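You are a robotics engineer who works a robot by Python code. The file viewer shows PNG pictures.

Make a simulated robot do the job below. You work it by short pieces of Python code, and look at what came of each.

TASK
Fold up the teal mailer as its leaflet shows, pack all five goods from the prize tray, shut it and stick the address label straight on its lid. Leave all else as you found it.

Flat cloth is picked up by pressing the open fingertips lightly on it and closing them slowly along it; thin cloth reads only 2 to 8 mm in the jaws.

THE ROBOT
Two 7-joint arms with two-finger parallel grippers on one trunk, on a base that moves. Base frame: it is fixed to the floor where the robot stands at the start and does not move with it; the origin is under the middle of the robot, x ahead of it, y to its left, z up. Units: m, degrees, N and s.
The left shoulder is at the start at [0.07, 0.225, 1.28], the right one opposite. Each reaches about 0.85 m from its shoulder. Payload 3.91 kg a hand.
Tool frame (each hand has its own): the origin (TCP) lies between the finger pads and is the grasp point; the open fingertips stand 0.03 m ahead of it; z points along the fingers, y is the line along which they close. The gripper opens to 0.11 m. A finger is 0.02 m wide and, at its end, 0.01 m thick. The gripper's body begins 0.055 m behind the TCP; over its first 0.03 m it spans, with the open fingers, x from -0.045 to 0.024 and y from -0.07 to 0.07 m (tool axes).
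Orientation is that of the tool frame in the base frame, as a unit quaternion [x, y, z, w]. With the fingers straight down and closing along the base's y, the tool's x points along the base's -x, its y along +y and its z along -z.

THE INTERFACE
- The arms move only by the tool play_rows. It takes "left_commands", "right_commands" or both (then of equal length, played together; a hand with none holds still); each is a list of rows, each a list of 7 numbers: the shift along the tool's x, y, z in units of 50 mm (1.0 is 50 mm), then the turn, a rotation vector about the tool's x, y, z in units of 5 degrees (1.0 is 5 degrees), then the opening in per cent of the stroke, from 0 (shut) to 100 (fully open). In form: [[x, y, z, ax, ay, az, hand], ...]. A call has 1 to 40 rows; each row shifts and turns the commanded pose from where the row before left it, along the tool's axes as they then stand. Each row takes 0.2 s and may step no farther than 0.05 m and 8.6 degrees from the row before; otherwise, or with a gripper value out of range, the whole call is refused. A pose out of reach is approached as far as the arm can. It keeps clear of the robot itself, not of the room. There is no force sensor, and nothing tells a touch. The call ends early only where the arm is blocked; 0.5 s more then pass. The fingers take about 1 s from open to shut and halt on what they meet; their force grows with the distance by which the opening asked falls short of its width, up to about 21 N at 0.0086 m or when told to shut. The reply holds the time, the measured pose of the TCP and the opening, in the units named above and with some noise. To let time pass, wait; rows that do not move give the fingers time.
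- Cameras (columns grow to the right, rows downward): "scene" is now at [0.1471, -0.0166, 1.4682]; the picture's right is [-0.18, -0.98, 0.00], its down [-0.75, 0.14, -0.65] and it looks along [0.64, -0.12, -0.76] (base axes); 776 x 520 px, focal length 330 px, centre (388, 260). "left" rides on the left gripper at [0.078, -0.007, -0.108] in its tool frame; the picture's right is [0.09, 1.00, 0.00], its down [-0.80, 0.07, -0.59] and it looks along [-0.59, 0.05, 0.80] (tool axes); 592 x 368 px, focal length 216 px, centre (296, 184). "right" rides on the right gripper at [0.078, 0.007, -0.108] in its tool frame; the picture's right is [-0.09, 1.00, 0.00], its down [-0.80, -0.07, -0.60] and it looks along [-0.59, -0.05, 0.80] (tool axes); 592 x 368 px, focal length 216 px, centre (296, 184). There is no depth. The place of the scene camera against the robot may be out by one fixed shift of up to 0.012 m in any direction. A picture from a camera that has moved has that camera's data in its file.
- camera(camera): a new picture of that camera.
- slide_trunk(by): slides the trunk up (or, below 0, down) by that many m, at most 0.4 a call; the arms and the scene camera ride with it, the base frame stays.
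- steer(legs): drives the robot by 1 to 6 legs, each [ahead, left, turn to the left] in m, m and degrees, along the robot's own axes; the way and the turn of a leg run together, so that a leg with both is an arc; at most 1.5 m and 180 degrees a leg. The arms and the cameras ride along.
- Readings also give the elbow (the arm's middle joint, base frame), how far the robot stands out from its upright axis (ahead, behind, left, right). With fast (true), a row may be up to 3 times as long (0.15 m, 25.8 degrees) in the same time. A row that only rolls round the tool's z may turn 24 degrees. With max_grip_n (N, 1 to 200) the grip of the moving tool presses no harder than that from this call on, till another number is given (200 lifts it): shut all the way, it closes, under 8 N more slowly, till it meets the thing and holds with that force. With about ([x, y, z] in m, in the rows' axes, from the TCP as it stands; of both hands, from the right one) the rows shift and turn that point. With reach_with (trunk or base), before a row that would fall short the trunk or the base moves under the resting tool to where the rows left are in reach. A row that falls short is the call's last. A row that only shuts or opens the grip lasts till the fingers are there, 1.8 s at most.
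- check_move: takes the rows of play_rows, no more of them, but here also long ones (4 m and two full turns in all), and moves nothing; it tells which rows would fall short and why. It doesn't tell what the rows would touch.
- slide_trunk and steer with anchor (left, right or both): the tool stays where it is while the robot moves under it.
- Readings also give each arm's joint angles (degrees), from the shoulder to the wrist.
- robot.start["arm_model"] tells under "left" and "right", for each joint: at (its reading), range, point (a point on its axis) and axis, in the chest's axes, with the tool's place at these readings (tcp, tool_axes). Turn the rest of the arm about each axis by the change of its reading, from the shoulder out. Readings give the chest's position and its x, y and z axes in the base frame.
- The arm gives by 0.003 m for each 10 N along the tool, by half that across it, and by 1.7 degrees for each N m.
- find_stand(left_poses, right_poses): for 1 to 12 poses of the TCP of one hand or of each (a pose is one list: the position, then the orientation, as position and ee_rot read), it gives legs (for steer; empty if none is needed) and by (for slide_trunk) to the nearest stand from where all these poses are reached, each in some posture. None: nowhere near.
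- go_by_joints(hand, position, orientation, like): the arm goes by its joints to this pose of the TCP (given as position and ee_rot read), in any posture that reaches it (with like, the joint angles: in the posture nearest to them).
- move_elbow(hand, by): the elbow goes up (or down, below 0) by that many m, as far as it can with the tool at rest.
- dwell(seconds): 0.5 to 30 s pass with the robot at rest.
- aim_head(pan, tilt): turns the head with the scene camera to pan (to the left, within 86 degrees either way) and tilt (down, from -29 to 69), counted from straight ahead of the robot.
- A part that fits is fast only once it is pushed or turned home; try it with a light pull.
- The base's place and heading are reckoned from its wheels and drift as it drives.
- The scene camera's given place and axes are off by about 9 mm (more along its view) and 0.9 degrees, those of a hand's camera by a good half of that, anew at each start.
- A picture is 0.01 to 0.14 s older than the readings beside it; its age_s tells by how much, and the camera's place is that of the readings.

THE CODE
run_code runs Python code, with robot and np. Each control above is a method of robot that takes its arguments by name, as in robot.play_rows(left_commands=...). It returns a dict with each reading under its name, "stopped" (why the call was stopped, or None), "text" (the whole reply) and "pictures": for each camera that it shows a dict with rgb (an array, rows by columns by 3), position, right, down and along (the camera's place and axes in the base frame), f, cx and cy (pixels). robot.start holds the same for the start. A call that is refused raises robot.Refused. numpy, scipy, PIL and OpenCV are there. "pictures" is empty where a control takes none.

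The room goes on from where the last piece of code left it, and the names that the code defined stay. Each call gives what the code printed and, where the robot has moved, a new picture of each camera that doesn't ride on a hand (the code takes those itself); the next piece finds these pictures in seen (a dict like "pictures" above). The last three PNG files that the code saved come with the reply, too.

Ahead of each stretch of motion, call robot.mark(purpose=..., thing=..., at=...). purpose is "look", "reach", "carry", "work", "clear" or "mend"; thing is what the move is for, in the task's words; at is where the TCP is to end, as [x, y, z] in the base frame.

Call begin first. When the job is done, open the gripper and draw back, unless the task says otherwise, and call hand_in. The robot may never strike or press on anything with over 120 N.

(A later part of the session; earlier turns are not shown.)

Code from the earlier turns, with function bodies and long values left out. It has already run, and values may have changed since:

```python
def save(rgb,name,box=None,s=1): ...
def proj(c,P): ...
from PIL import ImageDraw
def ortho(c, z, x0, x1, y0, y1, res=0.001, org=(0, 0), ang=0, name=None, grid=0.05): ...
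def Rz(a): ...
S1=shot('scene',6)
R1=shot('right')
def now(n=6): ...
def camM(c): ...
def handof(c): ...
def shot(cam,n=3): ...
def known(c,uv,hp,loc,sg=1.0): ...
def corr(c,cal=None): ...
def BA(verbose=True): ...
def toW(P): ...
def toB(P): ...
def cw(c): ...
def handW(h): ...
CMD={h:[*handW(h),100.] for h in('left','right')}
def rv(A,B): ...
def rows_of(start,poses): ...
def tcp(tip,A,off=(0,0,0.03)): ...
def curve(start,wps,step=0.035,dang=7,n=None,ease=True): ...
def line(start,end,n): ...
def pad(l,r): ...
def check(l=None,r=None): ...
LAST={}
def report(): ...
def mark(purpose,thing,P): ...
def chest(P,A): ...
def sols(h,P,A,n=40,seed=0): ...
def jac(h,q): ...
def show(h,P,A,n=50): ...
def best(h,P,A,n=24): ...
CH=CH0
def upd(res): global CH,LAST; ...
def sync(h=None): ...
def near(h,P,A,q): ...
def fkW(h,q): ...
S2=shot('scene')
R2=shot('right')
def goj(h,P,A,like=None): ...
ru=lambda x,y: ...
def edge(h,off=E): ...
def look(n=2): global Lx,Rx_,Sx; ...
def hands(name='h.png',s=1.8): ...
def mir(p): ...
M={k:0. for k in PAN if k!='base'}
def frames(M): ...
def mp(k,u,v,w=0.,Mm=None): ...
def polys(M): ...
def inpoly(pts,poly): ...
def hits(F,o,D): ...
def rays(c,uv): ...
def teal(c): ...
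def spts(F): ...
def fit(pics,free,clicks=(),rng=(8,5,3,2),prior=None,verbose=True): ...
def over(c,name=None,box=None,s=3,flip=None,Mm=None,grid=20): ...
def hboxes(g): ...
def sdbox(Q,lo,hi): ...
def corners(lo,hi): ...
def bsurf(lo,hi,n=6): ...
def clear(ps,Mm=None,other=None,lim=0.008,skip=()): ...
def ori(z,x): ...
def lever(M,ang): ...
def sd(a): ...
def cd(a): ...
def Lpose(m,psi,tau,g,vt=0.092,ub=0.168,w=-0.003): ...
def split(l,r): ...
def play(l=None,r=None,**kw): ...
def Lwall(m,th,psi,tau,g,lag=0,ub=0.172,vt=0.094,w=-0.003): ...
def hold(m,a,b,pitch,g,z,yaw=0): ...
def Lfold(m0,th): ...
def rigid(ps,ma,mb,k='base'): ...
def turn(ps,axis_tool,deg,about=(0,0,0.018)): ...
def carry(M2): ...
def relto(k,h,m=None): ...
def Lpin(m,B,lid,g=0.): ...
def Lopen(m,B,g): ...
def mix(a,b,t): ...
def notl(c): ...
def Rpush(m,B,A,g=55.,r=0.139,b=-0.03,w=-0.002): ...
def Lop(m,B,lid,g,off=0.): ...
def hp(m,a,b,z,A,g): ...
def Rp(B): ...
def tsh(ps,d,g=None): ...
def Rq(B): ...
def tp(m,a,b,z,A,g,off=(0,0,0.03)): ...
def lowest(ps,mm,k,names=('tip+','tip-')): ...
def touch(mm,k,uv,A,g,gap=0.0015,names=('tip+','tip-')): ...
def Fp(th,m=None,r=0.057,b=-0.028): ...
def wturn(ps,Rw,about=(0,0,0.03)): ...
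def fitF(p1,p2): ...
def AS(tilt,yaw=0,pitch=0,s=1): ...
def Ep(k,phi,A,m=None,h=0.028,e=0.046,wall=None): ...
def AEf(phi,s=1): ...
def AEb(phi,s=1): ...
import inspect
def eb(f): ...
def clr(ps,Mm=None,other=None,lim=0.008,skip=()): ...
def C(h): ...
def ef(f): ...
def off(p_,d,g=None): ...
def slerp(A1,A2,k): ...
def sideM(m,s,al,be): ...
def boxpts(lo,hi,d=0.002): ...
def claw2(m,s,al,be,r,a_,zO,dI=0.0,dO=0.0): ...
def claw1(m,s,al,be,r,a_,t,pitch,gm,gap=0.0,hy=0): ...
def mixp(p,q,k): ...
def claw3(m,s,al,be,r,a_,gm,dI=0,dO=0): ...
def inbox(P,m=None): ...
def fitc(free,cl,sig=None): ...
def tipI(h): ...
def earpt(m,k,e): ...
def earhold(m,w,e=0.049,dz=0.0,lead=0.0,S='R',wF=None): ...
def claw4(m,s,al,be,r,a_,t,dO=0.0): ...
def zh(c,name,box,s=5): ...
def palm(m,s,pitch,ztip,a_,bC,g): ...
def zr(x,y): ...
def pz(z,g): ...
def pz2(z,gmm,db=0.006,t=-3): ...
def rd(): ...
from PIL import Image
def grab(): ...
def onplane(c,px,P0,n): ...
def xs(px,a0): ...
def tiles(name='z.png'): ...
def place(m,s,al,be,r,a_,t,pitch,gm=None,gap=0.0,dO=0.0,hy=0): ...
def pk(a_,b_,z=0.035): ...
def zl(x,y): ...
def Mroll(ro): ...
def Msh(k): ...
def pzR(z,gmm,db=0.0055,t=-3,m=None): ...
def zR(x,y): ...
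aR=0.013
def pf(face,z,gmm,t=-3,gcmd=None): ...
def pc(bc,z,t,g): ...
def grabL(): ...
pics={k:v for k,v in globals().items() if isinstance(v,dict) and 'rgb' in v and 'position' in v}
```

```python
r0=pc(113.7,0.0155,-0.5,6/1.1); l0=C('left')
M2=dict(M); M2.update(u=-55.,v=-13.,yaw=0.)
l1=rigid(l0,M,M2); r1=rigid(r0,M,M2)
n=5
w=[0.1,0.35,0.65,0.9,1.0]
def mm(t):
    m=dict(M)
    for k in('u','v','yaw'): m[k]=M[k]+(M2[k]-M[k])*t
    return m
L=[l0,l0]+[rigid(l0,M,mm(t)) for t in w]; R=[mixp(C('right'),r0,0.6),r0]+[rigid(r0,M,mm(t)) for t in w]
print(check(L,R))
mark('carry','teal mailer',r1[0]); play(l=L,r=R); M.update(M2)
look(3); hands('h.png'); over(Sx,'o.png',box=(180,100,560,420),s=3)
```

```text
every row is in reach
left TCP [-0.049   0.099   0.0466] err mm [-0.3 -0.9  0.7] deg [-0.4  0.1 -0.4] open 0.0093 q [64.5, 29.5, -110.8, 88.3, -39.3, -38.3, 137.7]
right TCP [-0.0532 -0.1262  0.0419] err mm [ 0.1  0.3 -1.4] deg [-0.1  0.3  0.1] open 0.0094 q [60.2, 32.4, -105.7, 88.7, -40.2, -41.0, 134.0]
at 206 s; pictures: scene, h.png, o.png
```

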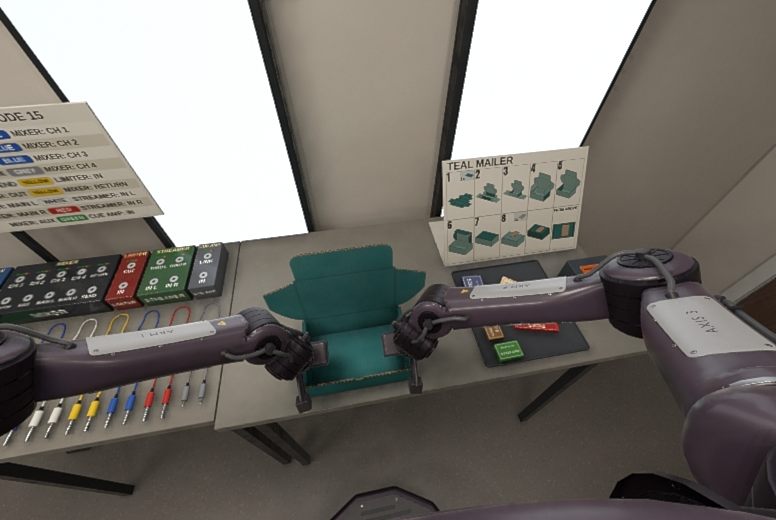

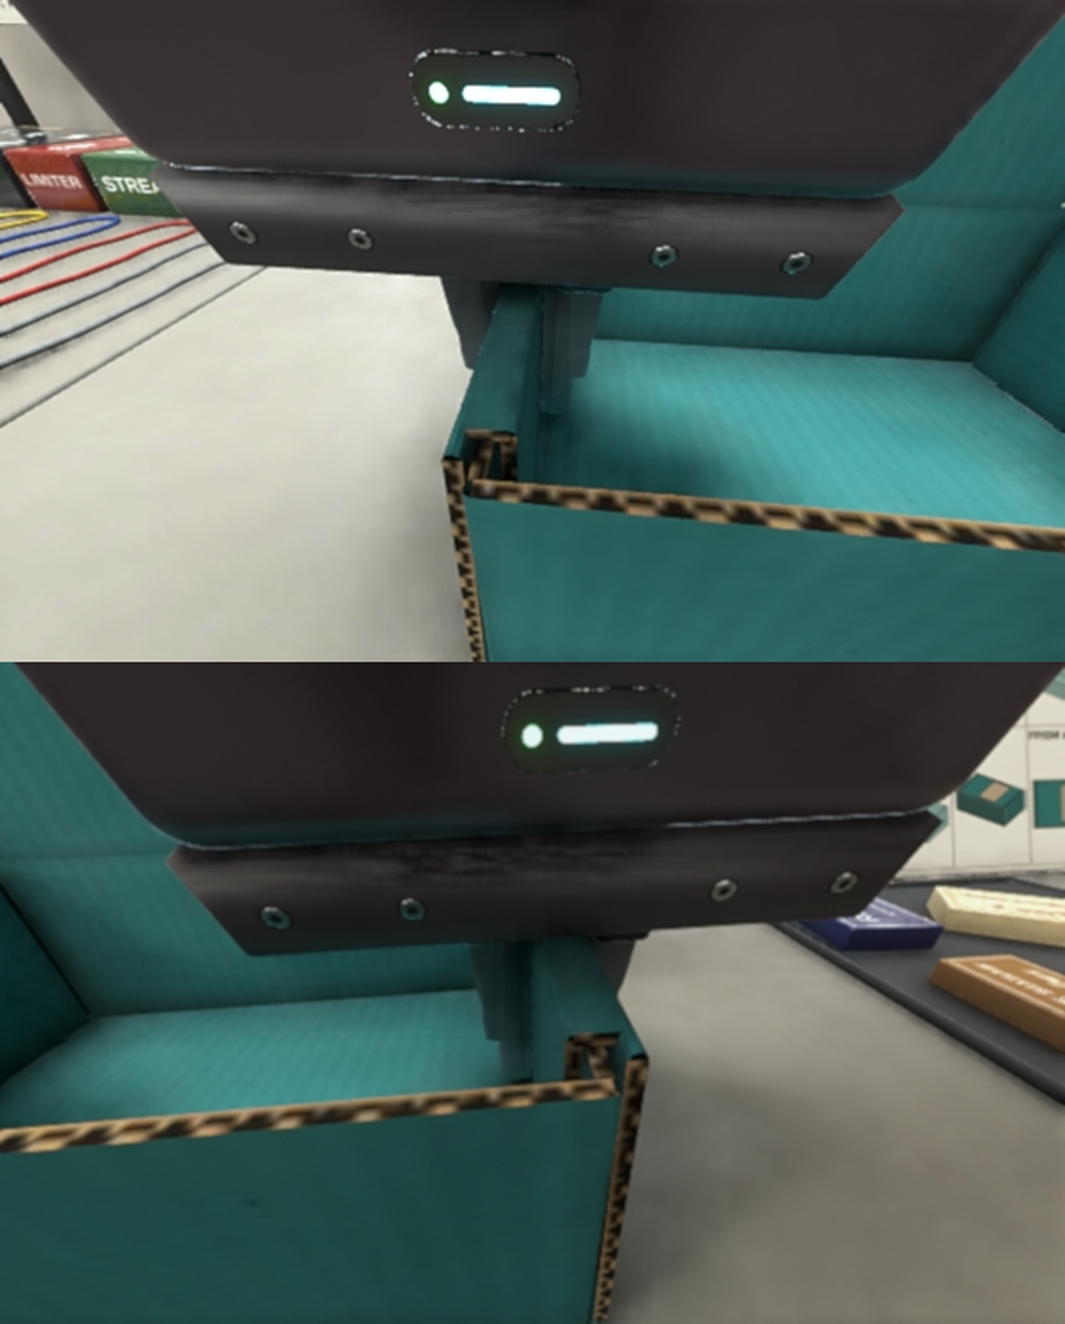

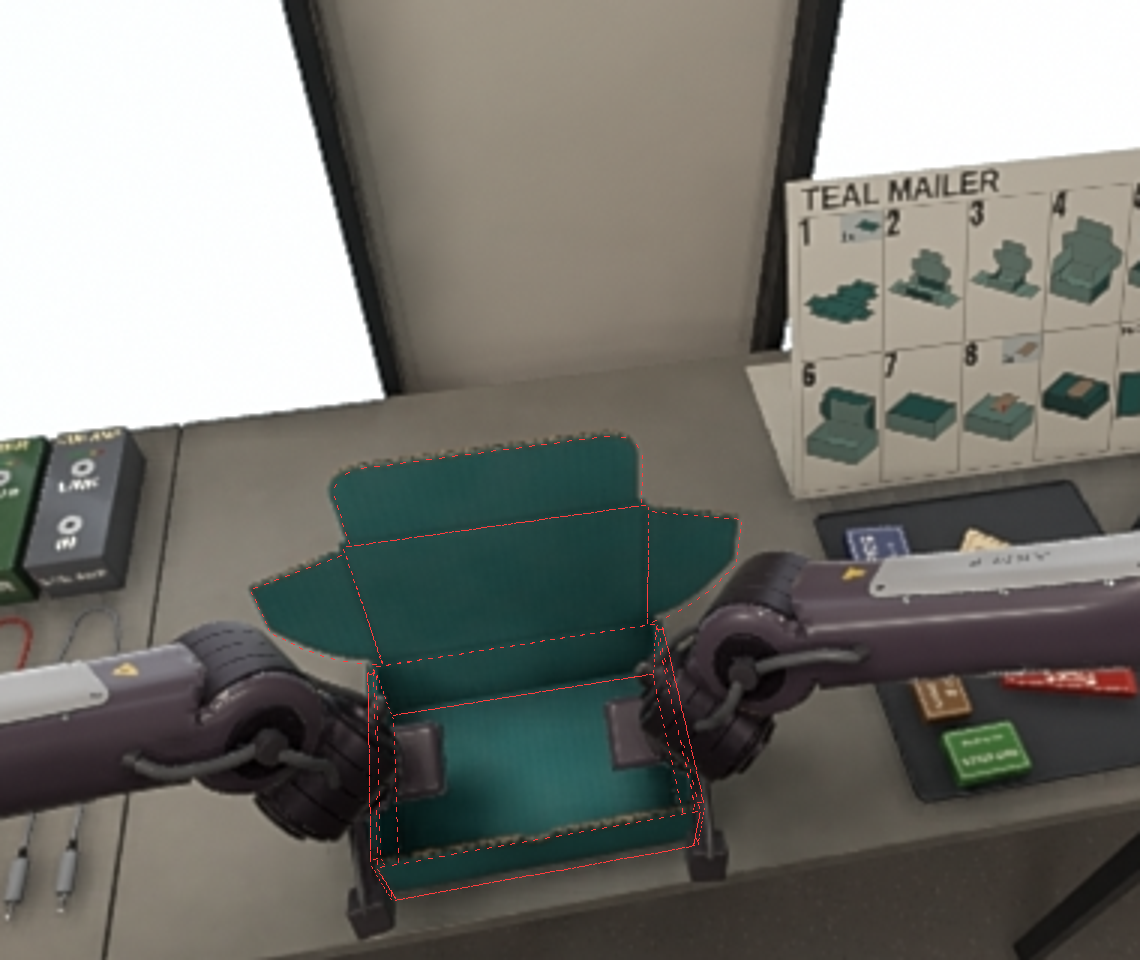

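```python
mark('clear','teal mailer',C('right')[0]); play(l=[off(C('left'),(0,0,0),32)],r=[off(C('right'),(0,0,0),32)])
look(3); hands('h.png'); over(Sx,'o.png',box=(260,220,480,420),s=5)
```

```text
left TCP [-0.0506  0.0991  0.0448] err mm [-1.9 -0.8 -1. ] deg [ 0.1  0.1 -0.2] open 0.0353 q [64.4, 29.1, -110.8, 88.1, -39.8, -38.8, 138.0]
right TCP [-0.0526 -0.1267  0.0425] err mm [ 0.6 -0.3 -0.8] deg [-0.   0.4  0.1] open 0.0357 q [60.2, 32.6, -105.7, 88.8, -40.2, -41.0, 134.0]
at 207 s; pictures: scene, h.png, o.png
```

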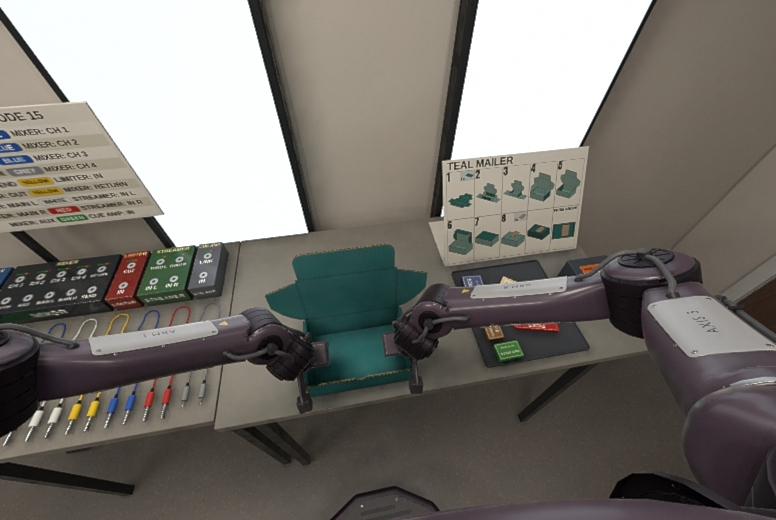

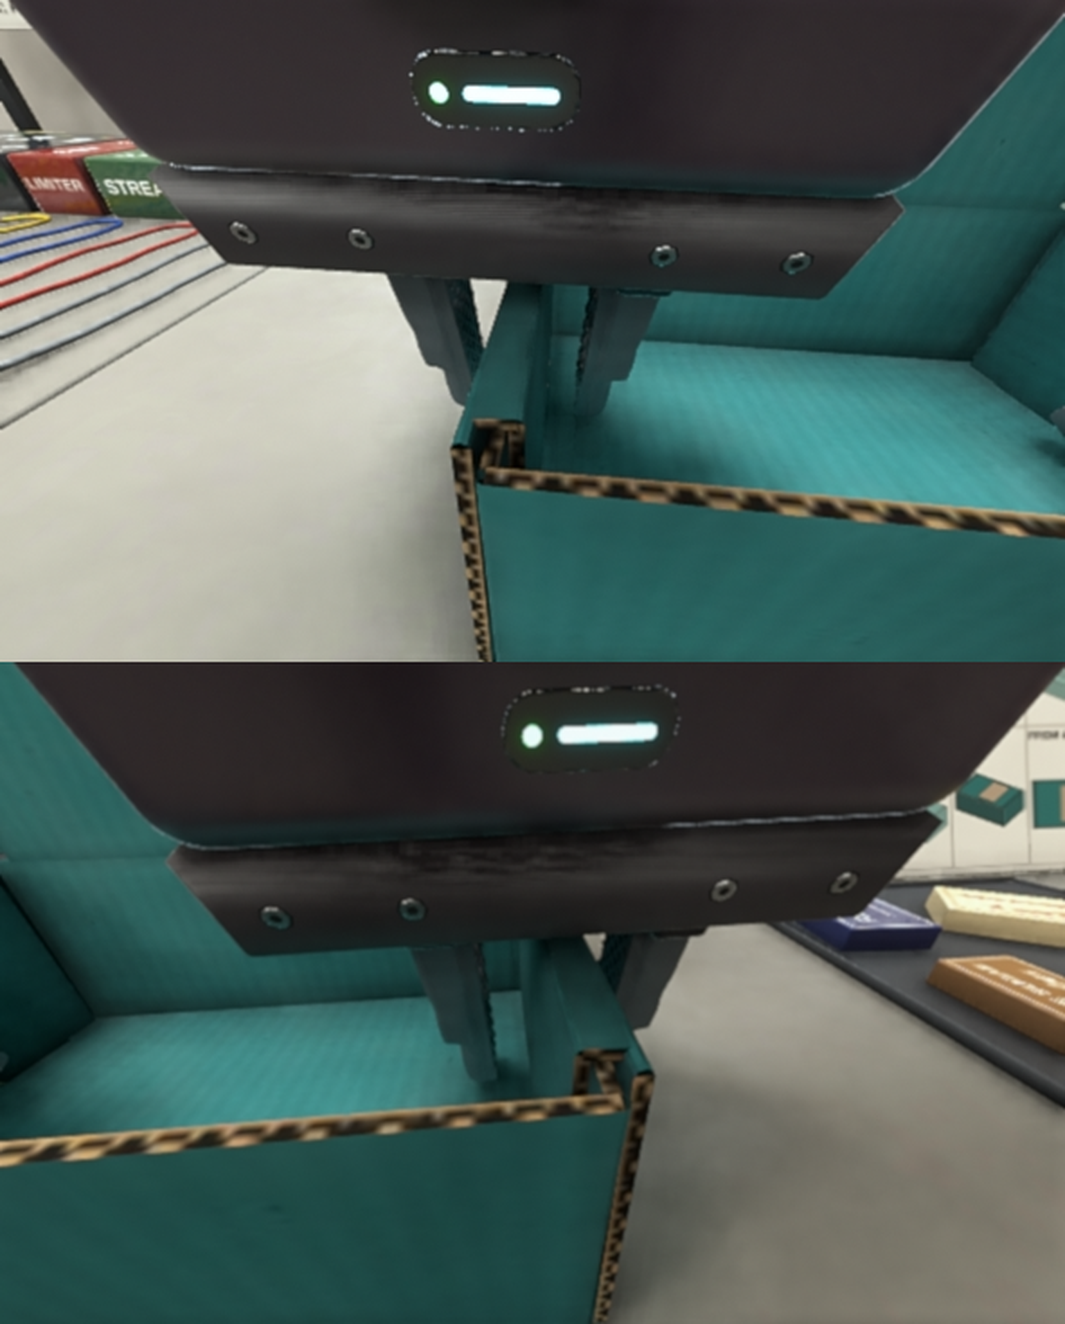

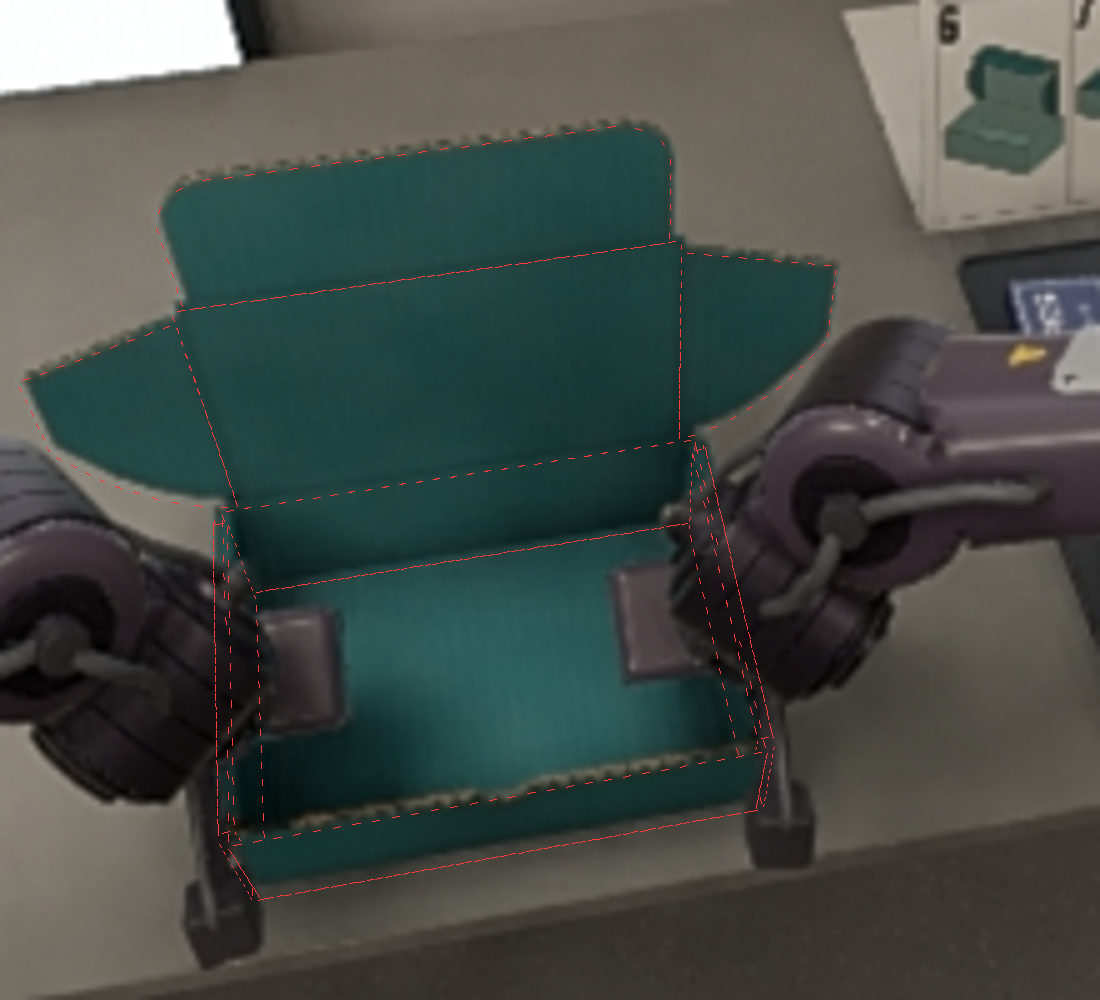

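```python
for nm,c in(('S1',S1),('S2',S2),('R1',R1),('R2',R2)):
    cc=cw(c); print(nm,cc['position'].round(3),cc['along'].round(2))
ims=[ortho(cw(c),0.018,-0.16,0.17,-0.60,-0.28,0.0005) for c in (S2,R1,R2)]
Image.fromarray(np.hstack([np.array(i) for i in ims])).save('g.png')
save(R1['rgb'],'r1.png',s=2); save(R2['rgb'],'r2.png',s=2)
```

```text
S1 [-0.38  -0.024  0.628] [ 0.62 -0.11 -0.77]
S2 [-0.379 -0.025  0.766] [ 0.62 -0.11 -0.77]
R1 [-0.126 -0.522  0.312] [ 0.6  -0.05 -0.8 ]
R2 [-0.124 -0.522  0.451] [ 0.6  -0.05 -0.8 ]
at 207 s; pictures: g.png, r1.png, r2.png
```

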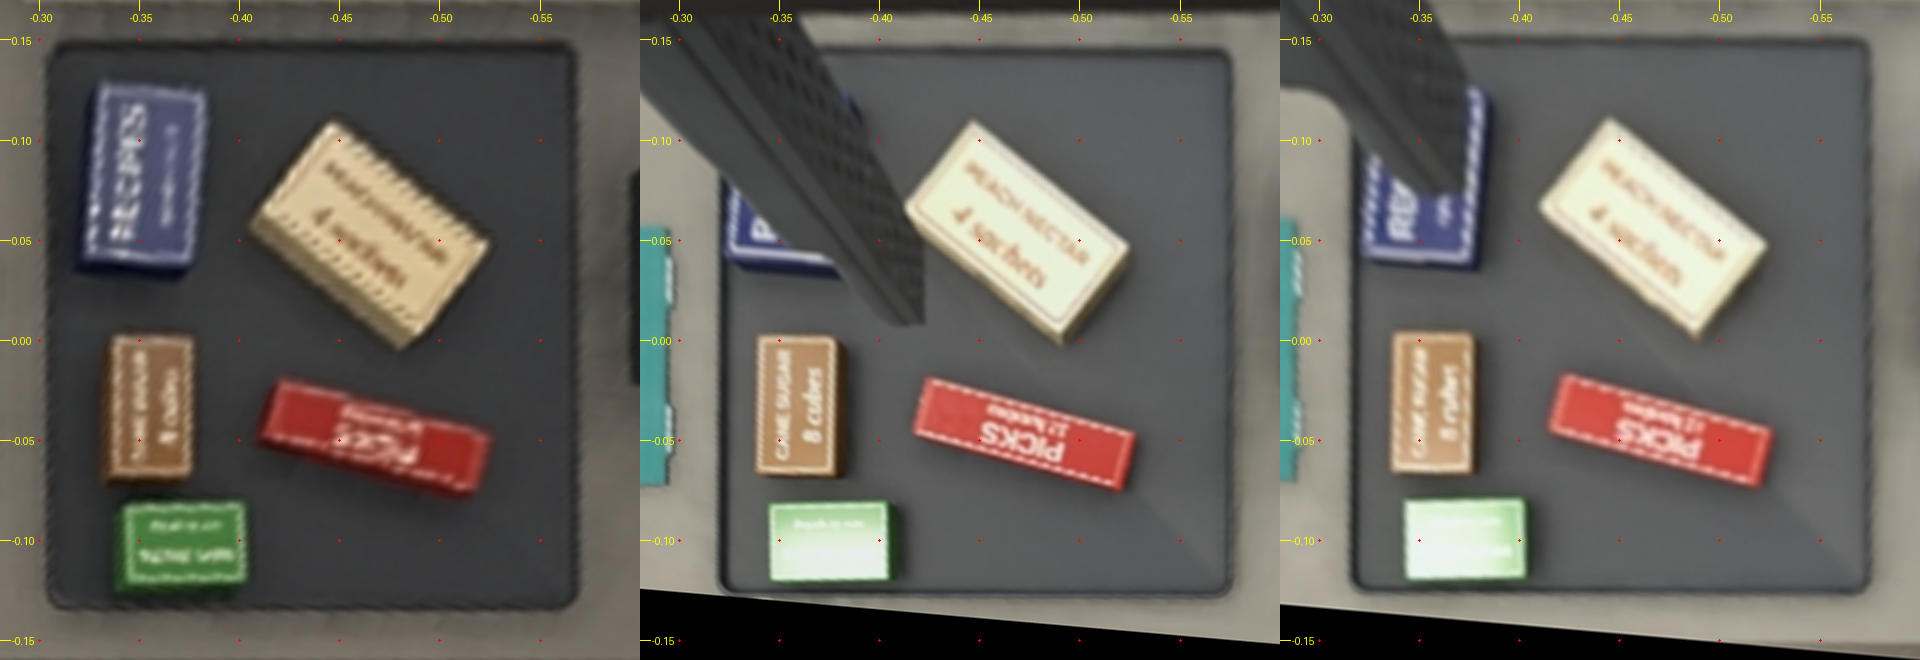

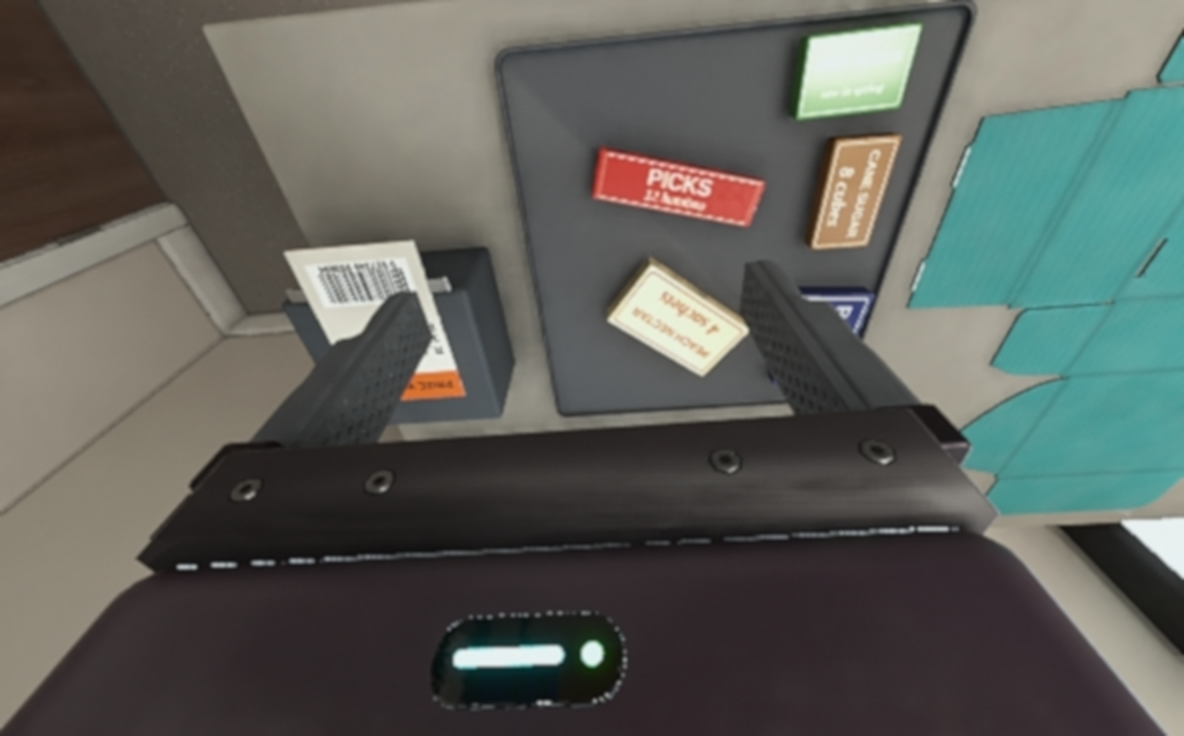

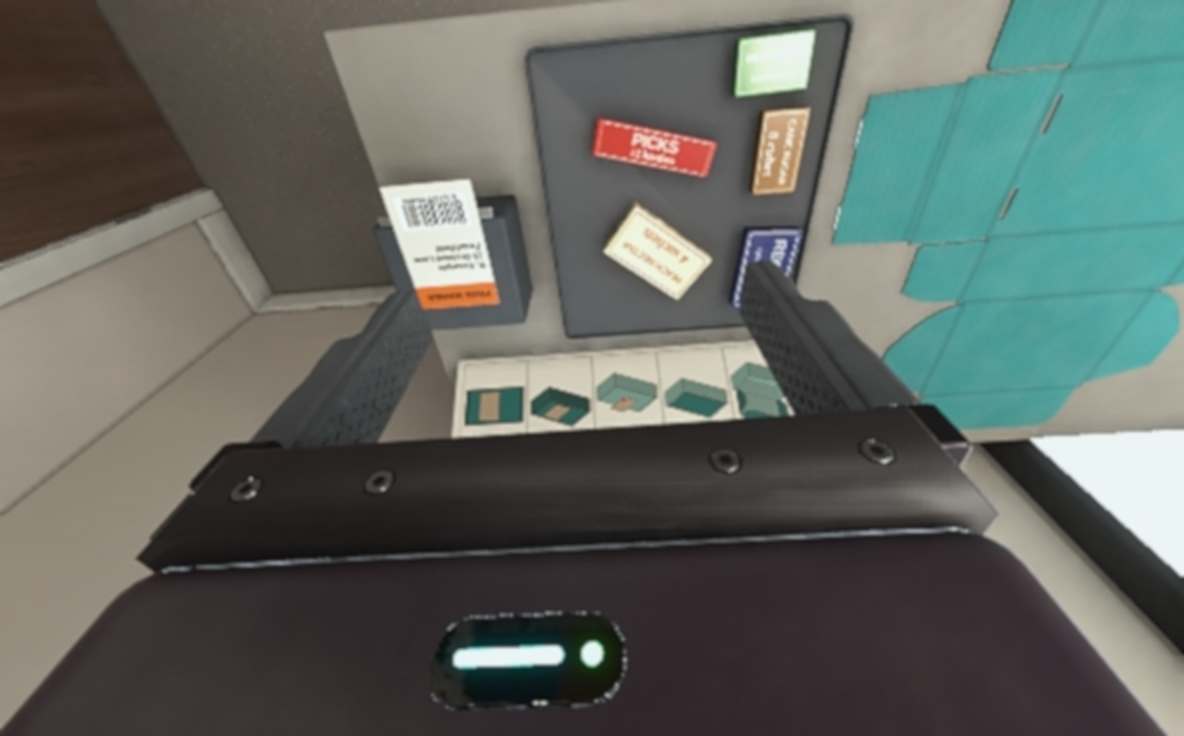

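```python
G={'blue':dict(c=(0.082,-0.3535),L=.088,W=.055,yaw=-4.),'tan':dict(c=(0.056,-0.468),L=.099,W=.057,yaw=51.5),'brown':dict(c=(-0.033,-0.357),L=.070,W=.040,yaw=-0.5),'red':dict(c=(-0.047,-0.472),L=.106,W=.030,yaw=76.),'green':dict(c=(-0.101,-0.3735),L=.040,W=.060,yaw=-0.5)}
def gcorn(g,z):
    R_=Rz(g['yaw']); return np.array([np.array([*g['c'],z])+R_@np.array([sx*g['L']/2,sy*g['W']/2,0]) for sx,sy in((1,1),(1,-1),(-1,-1),(-1,1))])
def gover(c,name,box=None,s=3,z0=0.004,z1=0.019,flip=False,keys=None):
    cc=cw(c); H,W_=c['rgb'].shape[:2]; box=box or (0,0,W_,H)
    im=Image.fromarray(np.clip(c['rgb'],0,255).astype(np.uint8)).crop(box); im=im.resize((int(im.width*s),int(im.height*s)),Image.BICUBIC); d=ImageDraw.Draw(im)
    for k,g in G.items():
        if keys and k not in keys: continue
        for z,col in((g.get('z0',z0),(255,255,0)),(g.get('z1',z1),(0,255,255))):
            Q=gcorn(g,z)
            if ((Q-cc['position'])@cc['along']).min()<0.02: continue
            q=(proj(cc,Q)-box[:2])*s
            for i in range(4): d.line([tuple(q[i]),tuple(q[(i+1)%4])],fill=col)
    if flip: im=im.rotate(180)
    im.save(name)
Rlow=Rx_
gover(Rlow,'a.png',box=(0,130,170,280),s=7,flip=True)
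gover(R1,'b.png',box=(280,0,480,200),s=5,flip=True)
gover(S1,'c.png',box=(430,230,620,400),s=6)
```

```text
at 207 s; pictures: a.png, b.png, c.png
```

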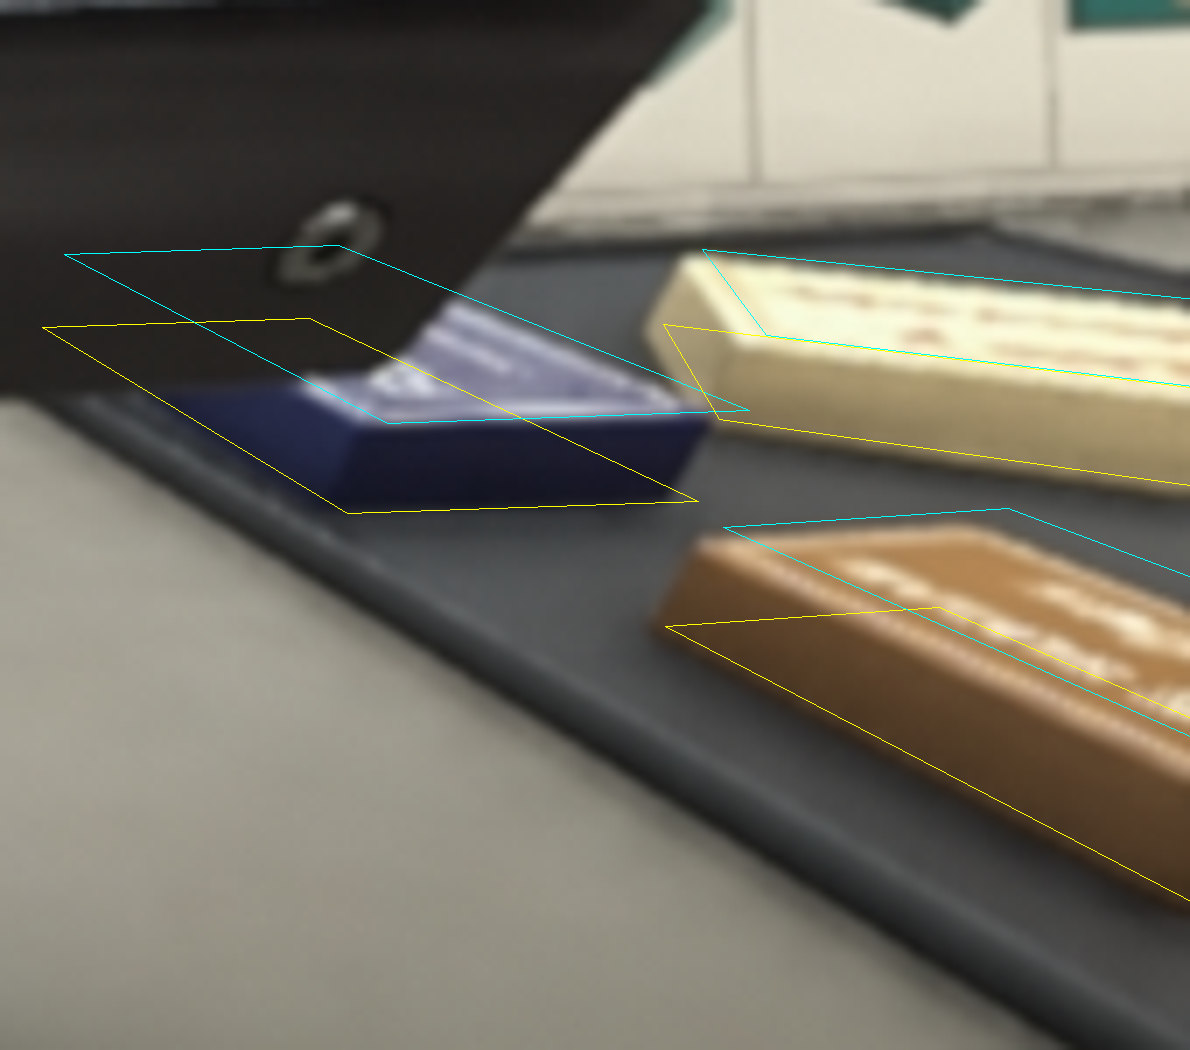

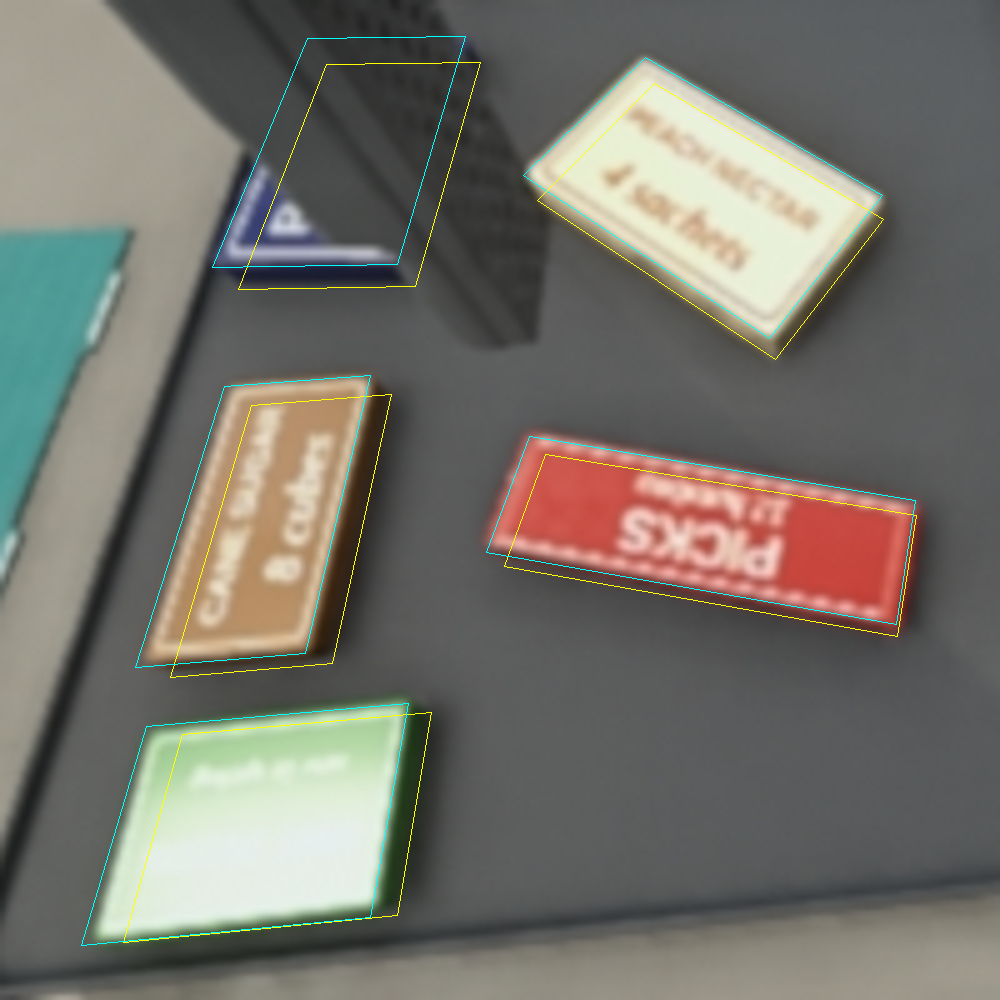

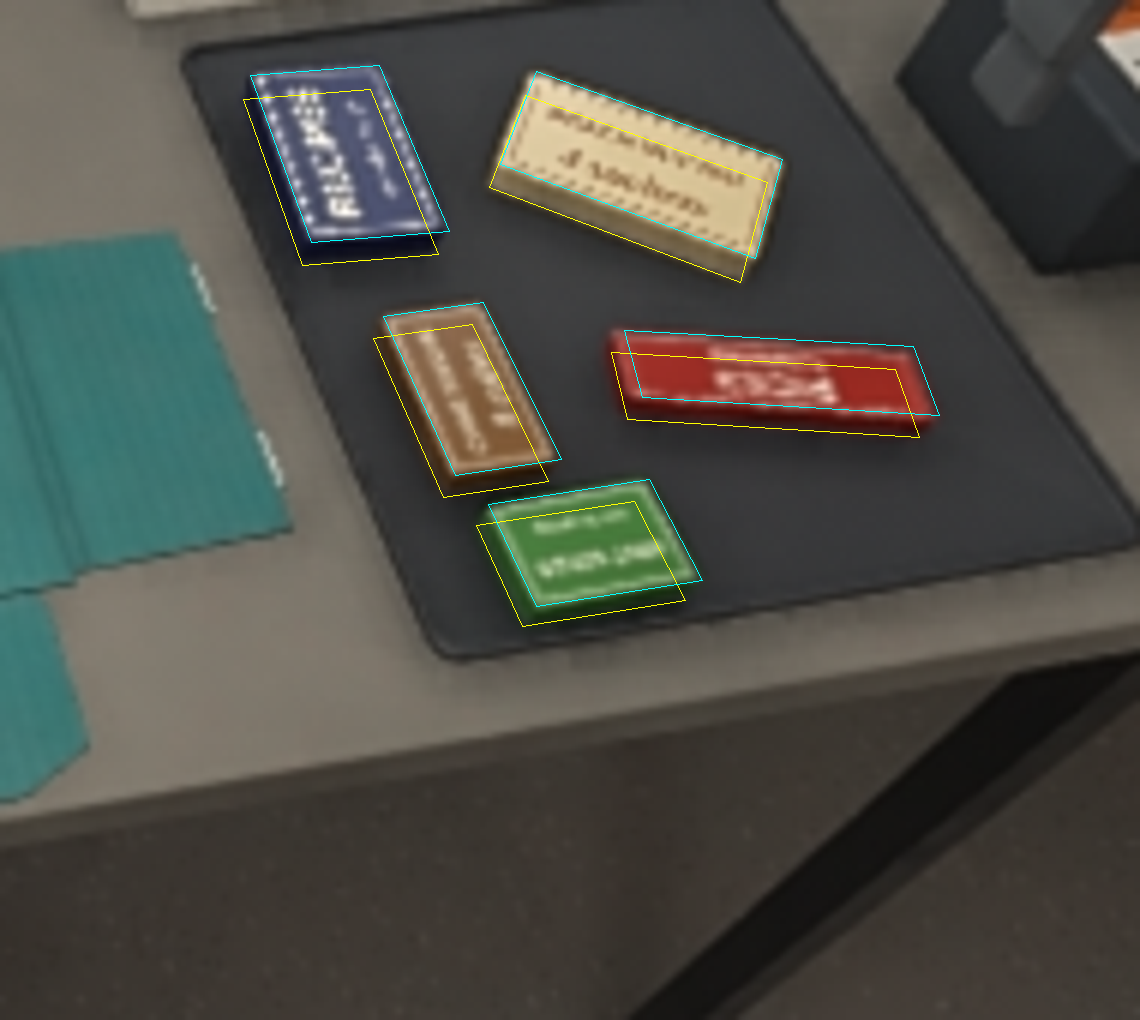

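```python
print(LAST['text'][:1500])
print({k:(v['range'] if isinstance(v,dict) and 'range' in v else None) for k,v in enumerate(robot.start['arm_model']['right']['joints'])} if 'joints' in robot.start['arm_model']['right'] else robot.start['arm_model']['right'])
names=[k for k,v in globals().items() if callable(v) and getattr(v,'__module__',None) in(None,'__main__',look.__module__) and not k.startswith('__')]
print(names)
```

```text
t: 207.5
left_position: [0.8126, 0.4885, 0.895]
left_ee_rot: [0.177, 0.965, -0.033, 0.188]
left_opening: 0.0353
left_joint angles: [64.4, 29.1, -110.8, 88.1, -39.8, -38.8, 138.0]
left_elbow: [0.7477, 0.7776, 1.2981]
right_position: [0.7328, 0.2773, 0.8916]
right_ee_rot: [0.174, 0.967, -0.038, 0.183]
right_opening: 0.0357
right_joint angles: [60.2, 32.6, -105.7, 88.8, -40.2, -41.0, 134.0]
right_elbow: [0.4824, 0.1058, 1.288]
left joints allow a turn about the tool's z of: [340.0, -180.0]
right joints allow a turn about the tool's z of: [190.0, -340.0]
trunk travel left (down, up): [-0.916, 0.024]
robot x, y, heading: [0.3353, 0.548, -20.2]
stands out: [0.493, 0.265, 0.431, 0.446]
chest position: [0.3389, 0.5481, 1.4219]
chest axes: [[0.9395, -0.3426, -0.0042], [0.3426, 0.9395, 0.0001], [0.0039, -0.0016, 1.0]]
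head pan, tilt: [-10.3, 49.5]
{'at': [-35.8, 120.67, 15.54, 82.2, -68.91, 27.43, 101.19], 'range': [[-66.0, 170.0], [-23.0, 147.0], [-147.0, 147.0], [2.0, 144.0], [-84.0, 84.0], [-115.0, 115.0], [-172.0, 172.0]], 'point': [[0.0657, -0.1551, 0.0004], [0.0657, -0.2251, 0.0004], [0.0924, -0.3025, 0.0377], [0.1731, -0.4804, 0.1173], [0.4471, -0.4925, 0.0371], [0.4542, -0.5263, -0.0294], [0.4545, -0.5263, -0.0844]], 'axis': [[0.0, -1.0, -0.0001], [-0.813, 0.0, 0.5822], [0.297, -0.8601, 0.4147], [0.2646, 0.4914, 0.8298], [0.1698, -0.8707, 0.4615], [0.9809, 0.1943, 0.0057], [0.0058, 0.0002, -1.0]], 'slides': [False, False, False, False, False, False, False], 'tcp': [0.4553, -0.5263, -0.2194], 'tool_axes': [[-1.0, -0.0002, -0.0058], [-0.0002, 1.0, 0.0002], [0.0058, 0.0002, -1.0]]}
['save', 'ray', 'onz', 'proj', 'tri', 'zoom', 'ortho', 'z6', 'fk', 'Rz', 'Ry', 'Rx', 'ik', 'shot', 'Z', 'zs', 'zl', 'zr', 'zf', 'zh', 'add', 'z2', 'rr', 'pose', 'now', 'camM', 'handof', 'known', 'corr', 'BA', 'toW', 'toB', 'cw', 'handW', 'rv', 'rows_of', 'tcp', 'curve', 'line', 'pad', 'check', 'report', 'play', 'mark', 'chest', 'sols', 'jac', 'show', 'best', 'upd', 'sync', 'near', 'fkW', 'goj', 'ru', 'edge', 'look', 'hands', 'mir', 'frames', 'mp', 'polys', 'inpoly', 'hits', 'rays', 'teal', 'spts', 'fit', 'over', 'hboxes', 'sdbox', 'corners', 'bsurf', 'clear', 'ori', 'lever', 'sd', 'cd', 'Lpose', 'Lfold', 'split', '_play', 'zz', 'Lwall', 'hold', 'rigid', 'turn', 'carry', 'relto', 'Lpin', 'Lopen', 'mix', 'notl', 'Rpush', 'Lop', 'hp', 'Rp', 'tsh', 'Rq', 'mm', 'tp', 'lowest', 'touch', 'Fp', 'wturn', 'fitF', 'AS', 'Ep', 'AEf', 'AEb', 'f', 'z_', 'eb', 'clr', 'C', 'ef', 'off', 'slerp', 'sideM', 'boxpts', 'claw1', 'claw2', 'mixp', 'z4', 'claw3', 'inbox', 'fitc', 'tipI', 'earpt', 'earhold', 'claw4', 'palm', 'pz',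 'pz2', 'rd', 'grab', 'onplane', 'xs', 'tiles', 'place', 'z5', 'pk', 'Mroll', 'Msh', 'pzR', 'zR', 'pf', 'pc', 'grabL', 'gcorn', 'gover']
at 207 s; pictures: none, as the robot has not moved
```

```python
G['green'].update(h=0.014,to=(-0.038,-0.056,0.003),zt=0.007,op=76)
G['brown'].update(h=0.013,to=(0.022,-0.060,0.003),zt=0.007,op=54)
G['tan'].update(h=0.015,to=(0.006,0.056,0.003),zt=0.007,op=76)
G['red'].update(h=0.012,to=(0.006,-0.0045,0.003),zt=0.007,op=50,c=(-0.0475,-0.4705))
G['blue'].update(h=0.014,to=(0.006,0.056,0.018),zt=0.009,op=70)
ZF=0.0035
def gpick(k,dz=0.,g=None,pitch=None):
    o=G[k]; A=AS(0,o['yaw'],o.get('pitch',0) if pitch is None else pitch,1); return (tcp([*o['c'],o['zt']+dz],A),A,float(o['op']/1.1 if g is None else g))
def ggrip(k): return (G[k]['W']*1000-7)/1.1
def gplace(k,dz=0.,g=None):
    o=G[k]; a,b,z=o['to']; A=AS(0,M['yaw'],o.get('pitch',0),1)
    return tp(M,a,b,z+o['zt']-ZF+0.0005+dz,A,ggrip(k) if g is None else g)
print(toW(np.array(LAST['right_elbow'])),toW(np.array(LAST['left_elbow'])))
q=LAST['right_joint angles']
for k in('green','brown','tan','red','blue'):
    for nm,p_ in(('pick',gpick(k)),('place',gplace(k,0,(G[k]['W']*1000+6)/1.1))):
        print(k,nm,best('right',p_[0],p_[1],12),clear(p_,lim=0.006) if nm=='place' else '')
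up=off(C('right'),(0,0,0.1))
seq=[up]
for k in('green','brown','tan','red','blue'):
    seq+=[gpick(k,0.1),gpick(k),gpick(k,0.1),gplace(k,0.1),gplace(k),gplace(k,0.1)]
print(check(None,[up,gpick('green',.1),gpick('green'),gpick('brown'),gpick('tan'),gpick('red'),gpick('blue'),gplace('blue'),gplace('tan'),gplace('brown'),gplace('green')]))
```

```text
[-0.22656719 -0.37542962  0.438     ] [-0.21383003  0.34674563  0.4481    ]
green pick (27, np.float64(0.093), [46.0, 59.0, -80.0, 80.0, -57.0, -16.0, 106.0], [0.19, -0.47, -0.12]) 
green place (18, np.float64(0.088), [3.0, -5.0, -28.0, 81.0, 32.0, -85.0, -4.0], [0.1, -0.19, -0.3]) [('tip+', 'base', 5), ('tip-', 'base', 5), ('fin-', 'pR', 6), ('fin-', 'iR', 6), ('tip+', 'table', 6), ('tip-', 'table', 6)]
brown pick (28, np.float64(0.101), [10.0, 5.0, 18.0, 73.0, -17.0, -84.0, -1.0], [0.14, -0.26, -0.29]) 
brown place (26, np.float64(0.084), [24.0, 3.0, -25.0, 61.0, -56.0, -76.0, 78.0], [0.2, -0.23, -0.27]) [('tip+', 'base', 5), ('tip-', 'base', 5), ('tip+', 'table', 6), ('tip-', 'table', 6)]
tan pick (6, np.float64(0.015), [51.0, 24.0, 1.0, 8.0, -28.0, -58.0, -47.0], [0.29, -0.35, -0.16]) 
tan place (15, np.float64(0.079), [30.0, -8.0, -38.0, 49.0, -47.0, -73.0, 83.0], [0.23, -0.17, -0.25]) [('tip+', 'base', 5), ('tip-', 'base', 5), ('tip+', 'table', 6), ('tip-', 'table', 6)]
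red pick (34, np.float64(0.101), [15.0, 13.0, 30.0, 63.0, -27.0, -81.0, -81.0], [0.16, -0.3, -0.27]) 
red place (22, np.float64(0.086), [25.0, -1.0, -32.0, 59.0, -54.0, -75.0, 84.0], [0.21, -0.21, -0.26]) [('tip+', 'base', 5), ('tip-', 'base', 5), ('tip+', 'table', 6), ('tip-', 'table', 6)]
blue pick (31, np.float64(0.051), [38.0, 8.0, 10.0, 35.0, -1.0, -73.0, -7.0], [0.26, -0.27, -0.22]) 
blue place (14, np.float64(0.086), [28.0, -9.0, -34.0, 54.0, -47.0, -78.0, 80.0], [0.22, -0.17, -0.25]) []
every row is in reach
at 207 s; pictures: scene
```

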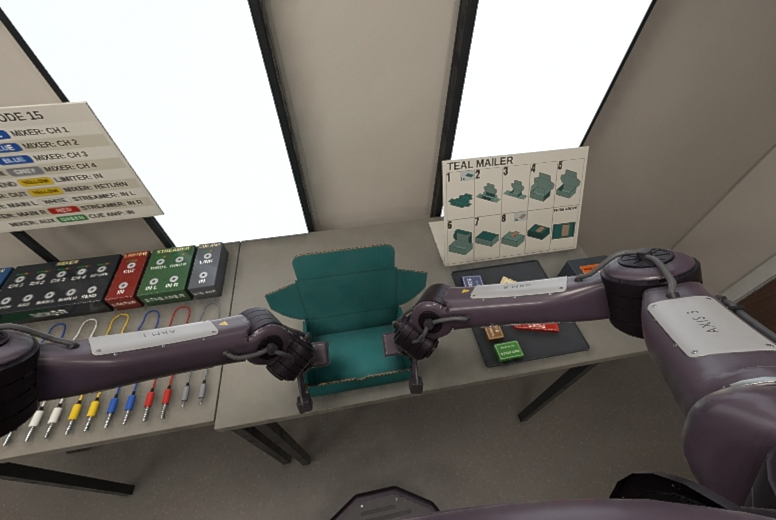

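```python
def setM(m=None,**k):
    m=dict(m or M); m.update(k); return m
def psiM(psi,m=None,**k):
    m=setM(m,**k); m['lid']=psi+90-m['B']; return m
def flap_pin(side,m,s=0.103,d=0.036,gam=50.,g=3.,back=0.):
    k='fL' if side=='left' else 'fR'; sg=1 if side=='left' else -1
    R_,t_=frames(m)[k]
    z=-np.array([np.sin(np.radians(gam)),sg*np.cos(np.radians(gam)),0.]); x=np.array([-np.cos(np.radians(gam)),sg*np.sin(np.radians(gam)),0.])
    A=R_@ori(z,x); tip=R_@np.array([0.152+s,sg*(0.105+d),0.])+t_
    return (tcp(tip,A,(0,0,0.03+back)),A,float(g))
def tuck_pin(m,d=0.030,b=-0.072,gam=55.,g=3.,back=0.,xs=1):
    R_,t_=frames(m)['tuck']
    z=np.array([-np.cos(np.radians(gam)),np.sin(np.radians(gam)),0.]); x=xs*np.array([np.sin(np.radians(gam)),np.cos(np.radians(gam)),0.])
    A=R_@ori(z,x); tip=R_@np.array([0.2975+d,b,0.])+t_
    return (tcp(tip,A,(0,0,0.03+back)),A,float(g))
KP={}
for k in('green','tan','blue','red'): KP['pick '+k]=('right',gpick(k))
KP['place tan']=('right',gplace('tan')); KP['place green']=('right',gplace('green')); KP['over tan']=('right',gplace('tan',0.11))
for xs_ in(1,-1):
    for t in(0,110): KP['tuck%d x%d'%(t,xs_)]=('right',tuck_pin(setM(tuck=t),xs=xs_))
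KP['flap0']=('right',flap_pin('right',M)); KP['flap92']=('right',flap_pin('right',setM(fR=92))); KP['flap92 psi38']=('right',flap_pin('right',psiM(38,fR=92)))
for sg in(1,-1):
    A=ori((1,0,0),(0,sg,0))
    KP['label pick x%d'%sg]=('right',(tcp((-0.03,-0.665,0.075),A),A,0)); KP['label put x%d'%sg]=('right',(tcp((-0.095,-0.013,0.1),A),A,0))
CH0=CH
for dz in(0,-0.1,-0.2):
    CH=(CH0[0]+np.array([0,0,dz]),CH0[1]); print('dz',dz)
    for k,(h,p_) in KP.items():
        b=best(h,p_[0],p_[1],10); print('  ',k,None if b is None else (b[0],float(b[1]),b[2]))
CH=CH0
```

```text
dz 0
   pick green (26, 0.083, [0.0, 3.0, 26.0, 85.0, -33.0, -85.0, 8.0])
   pick tan (6, 0.015, [51.0, 24.0, 1.0, 8.0, -28.0, -58.0, -47.0])
   pick blue (31, 0.051, [38.0, 8.0, 10.0, 35.0, -1.0, -73.0, -7.0])
   pick red (34, 0.101, [15.0, 13.0, 30.0, 63.0, -27.0, -81.0, -81.0])
   place tan (15, 0.079, [30.0, -8.0, -38.0, 49.0, -47.0, -73.0, 83.0])
   place green (19, 0.063, [15.0, 5.0, -26.0, 73.0, -65.0, -78.0, 90.0])
   over tan (8, 0.107, [19.0, -15.0, -23.0, 75.0, -35.0, -100.0, 62.0])
   tuck0 x1 (30, 0.069, [70.0, 43.0, -82.0, 74.0, -53.0, 36.0, -142.0])
   tuck110 x1 (33, 0.082, [34.0, 48.0, -89.0, 82.0, 41.0, 35.0, 139.0])
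   tuck0 x-1 (21, 0.065, [64.0, 41.0, -70.0, 71.0, -63.0, 31.0, 32.0])
   tuck110 x-1 (59, 0.095, [11.0, 43.0, -49.0, 85.0, 5.0, 41.0, -64.0])
   flap0 None
   flap92 (31, 0.035, [24.0, 33.0, -44.0, 110.0, -53.0, -73.0, 105.0])
   flap92 psi38 (0, 0.101, [18.0, 31.0, -97.0, 94.0, 84.0, -27.0, 31.0])
   label pick x1 None
   label put x1 (20, 0.075, [-17.0, -3.0, -46.0, 72.0, 52.0, 29.0, 101.0])
   label pick x-1 None
   label put x-1 (18, 0.077, [-19.0, -5.0, -43.0, 73.0, 47.0, 32.0, -82.0])
dz -0.1
   pick green (7, 0.076, [12.0, -10.0, 45.0, 97.0, -63.0, -108.0, 19.0])
   pick tan (25, 0.057, [42.0, 26.0, 14.0, 37.0, -59.0, -80.0, -20.0])
   pick blue (23, 0.09, [33.0, 8.0, 13.0, 58.0, -17.0, -92.0, 6.0])
   pick red (16, 0.11, [17.0, 7.0, 37.0, 81.0, -27.0, -99.0, -86.0])
   place tan (9, 0.105, [19.0, -14.0, -23.0, 73.0, -37.0, -98.0, 64.0])
   place green (10, 0.085, [4.0, -13.0, -7.0, 94.0, -53.0, -105.0, 60.0])
   over tan (1, 0.121, [20.0, -19.0, -24.0, 87.0, -21.0, -114.0, 48.0])
   tuck0 x1 (23, 0.07, [78.0, 46.0, -77.0, 81.0, -61.0, 37.0, -135.0])
   tuck110 x1 (33, 0.1, [43.0, 60.0, -89.0, 102.0, 34.0, 25.0, 139.0])
   tuck0 x-1 (26, 0.071, [80.0, 47.0, -80.0, 82.0, -58.0, 38.0, 47.0])
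   tuck110 x-1 (41, 0.105, [12.0, 54.0, -47.0, 103.0, 7.0, 29.0, -56.0])
   flap0 (3, 0.095, [-63.0, 143.0, 30.0, 86.0, -8.0, 48.0, 73.0])
   flap92 (19, 0.054, [9.0, 3.0, -13.0, 120.0, -52.0, -96.0, 67.0])
   flap92 psi38 (2, 0.071, [86.0, 20.0, -140.0, 122.0, -33.0, -106.0, 170.0])
   label pick x1 (4, 0.071, [56.0, 31.0, 143.0, 49.0, -0.0, -94.0, -43.0])
   label put x1 (20, 0.097, [-14.0, 8.0, -62.0, 95.0, 64.0, 11.0, 94.0])
   label pick x-1 (41, 0.044, [-5.0, 41.0, 29.0, 43.0, -37.0, 45.0, -75.0])
   label put x-1 (27, 0.098, [-20.0, 4.0, -53.0, 96.0, 54.0, 17.0, -91.0])
dz -0.2
   pick green None
   pick tan (7, 0.075, [45.0, 15.0, 37.0, 54.0, -62.0, -108.0, -27.0])
   pick blue (7, 0.104, [38.0, 5.0, 20.0, 69.0, -29.0, -108.0, 13.0])
   pick red (9, 0.084, [-57.0, 122.0, 25.0, 87.0, -55.0, 18.0, 39.0])
   place tan (2, 0.12, [20.0, -19.0, -23.0, 86.0, -22.0, -113.0, 49.0])
   place green None
   over tan (0, 0.089, [128.0, -7.0, -131.0, 88.0, -45.0, 38.0, -172.0])
   tuck0 x1 (15, 0.066, [88.0, 46.0, -73.0, 81.0, -69.0, 40.0, -129.0])
   tuck110 x1 (28, 0.109, [53.0, 69.0, -88.0, 116.0, 27.0, 17.0, 143.0])
   tuck0 x-1 (26, 0.071, [96.0, 48.0, -87.0, 84.0, -58.0, 46.0, 57.0])
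   tuck110 x-1 (30, 0.109, [-1.0, 17.0, 6.0, 114.0, -53.0, 10.0, -73.0])
   flap0 (29, 0.078, [111.0, 48.0, -114.0, 85.0, -55.0, 47.0, 52.0])
   flap92 (3, 0.081, [17.0, -7.0, -12.0, 125.0, -35.0, -112.0, 44.0])
   flap92 psi38 (9, 0.068, [-3.0, 28.0, -64.0, 135.0, 75.0, -27.0, -13.0])
   label pick x1 (13, 0.108, [72.0, 24.0, 129.0, 72.0, -3.0, -102.0, -32.0])
   label put x1 (20, 0.111, [-34.0, -3.0, -47.0, 117.0, 37.0, 13.0, 67.0])
   label pick x-1 (48, 0.076, [-18.0, 39.0, 42.0, 69.0, -34.0, 32.0, -61.0])
   label put x-1 (24, 0.111, [-18.0, 8.0, -61.0, 115.0, 60.0, 6.0, -103.0])
at 207 s; pictures: none, as the robot has not moved
```

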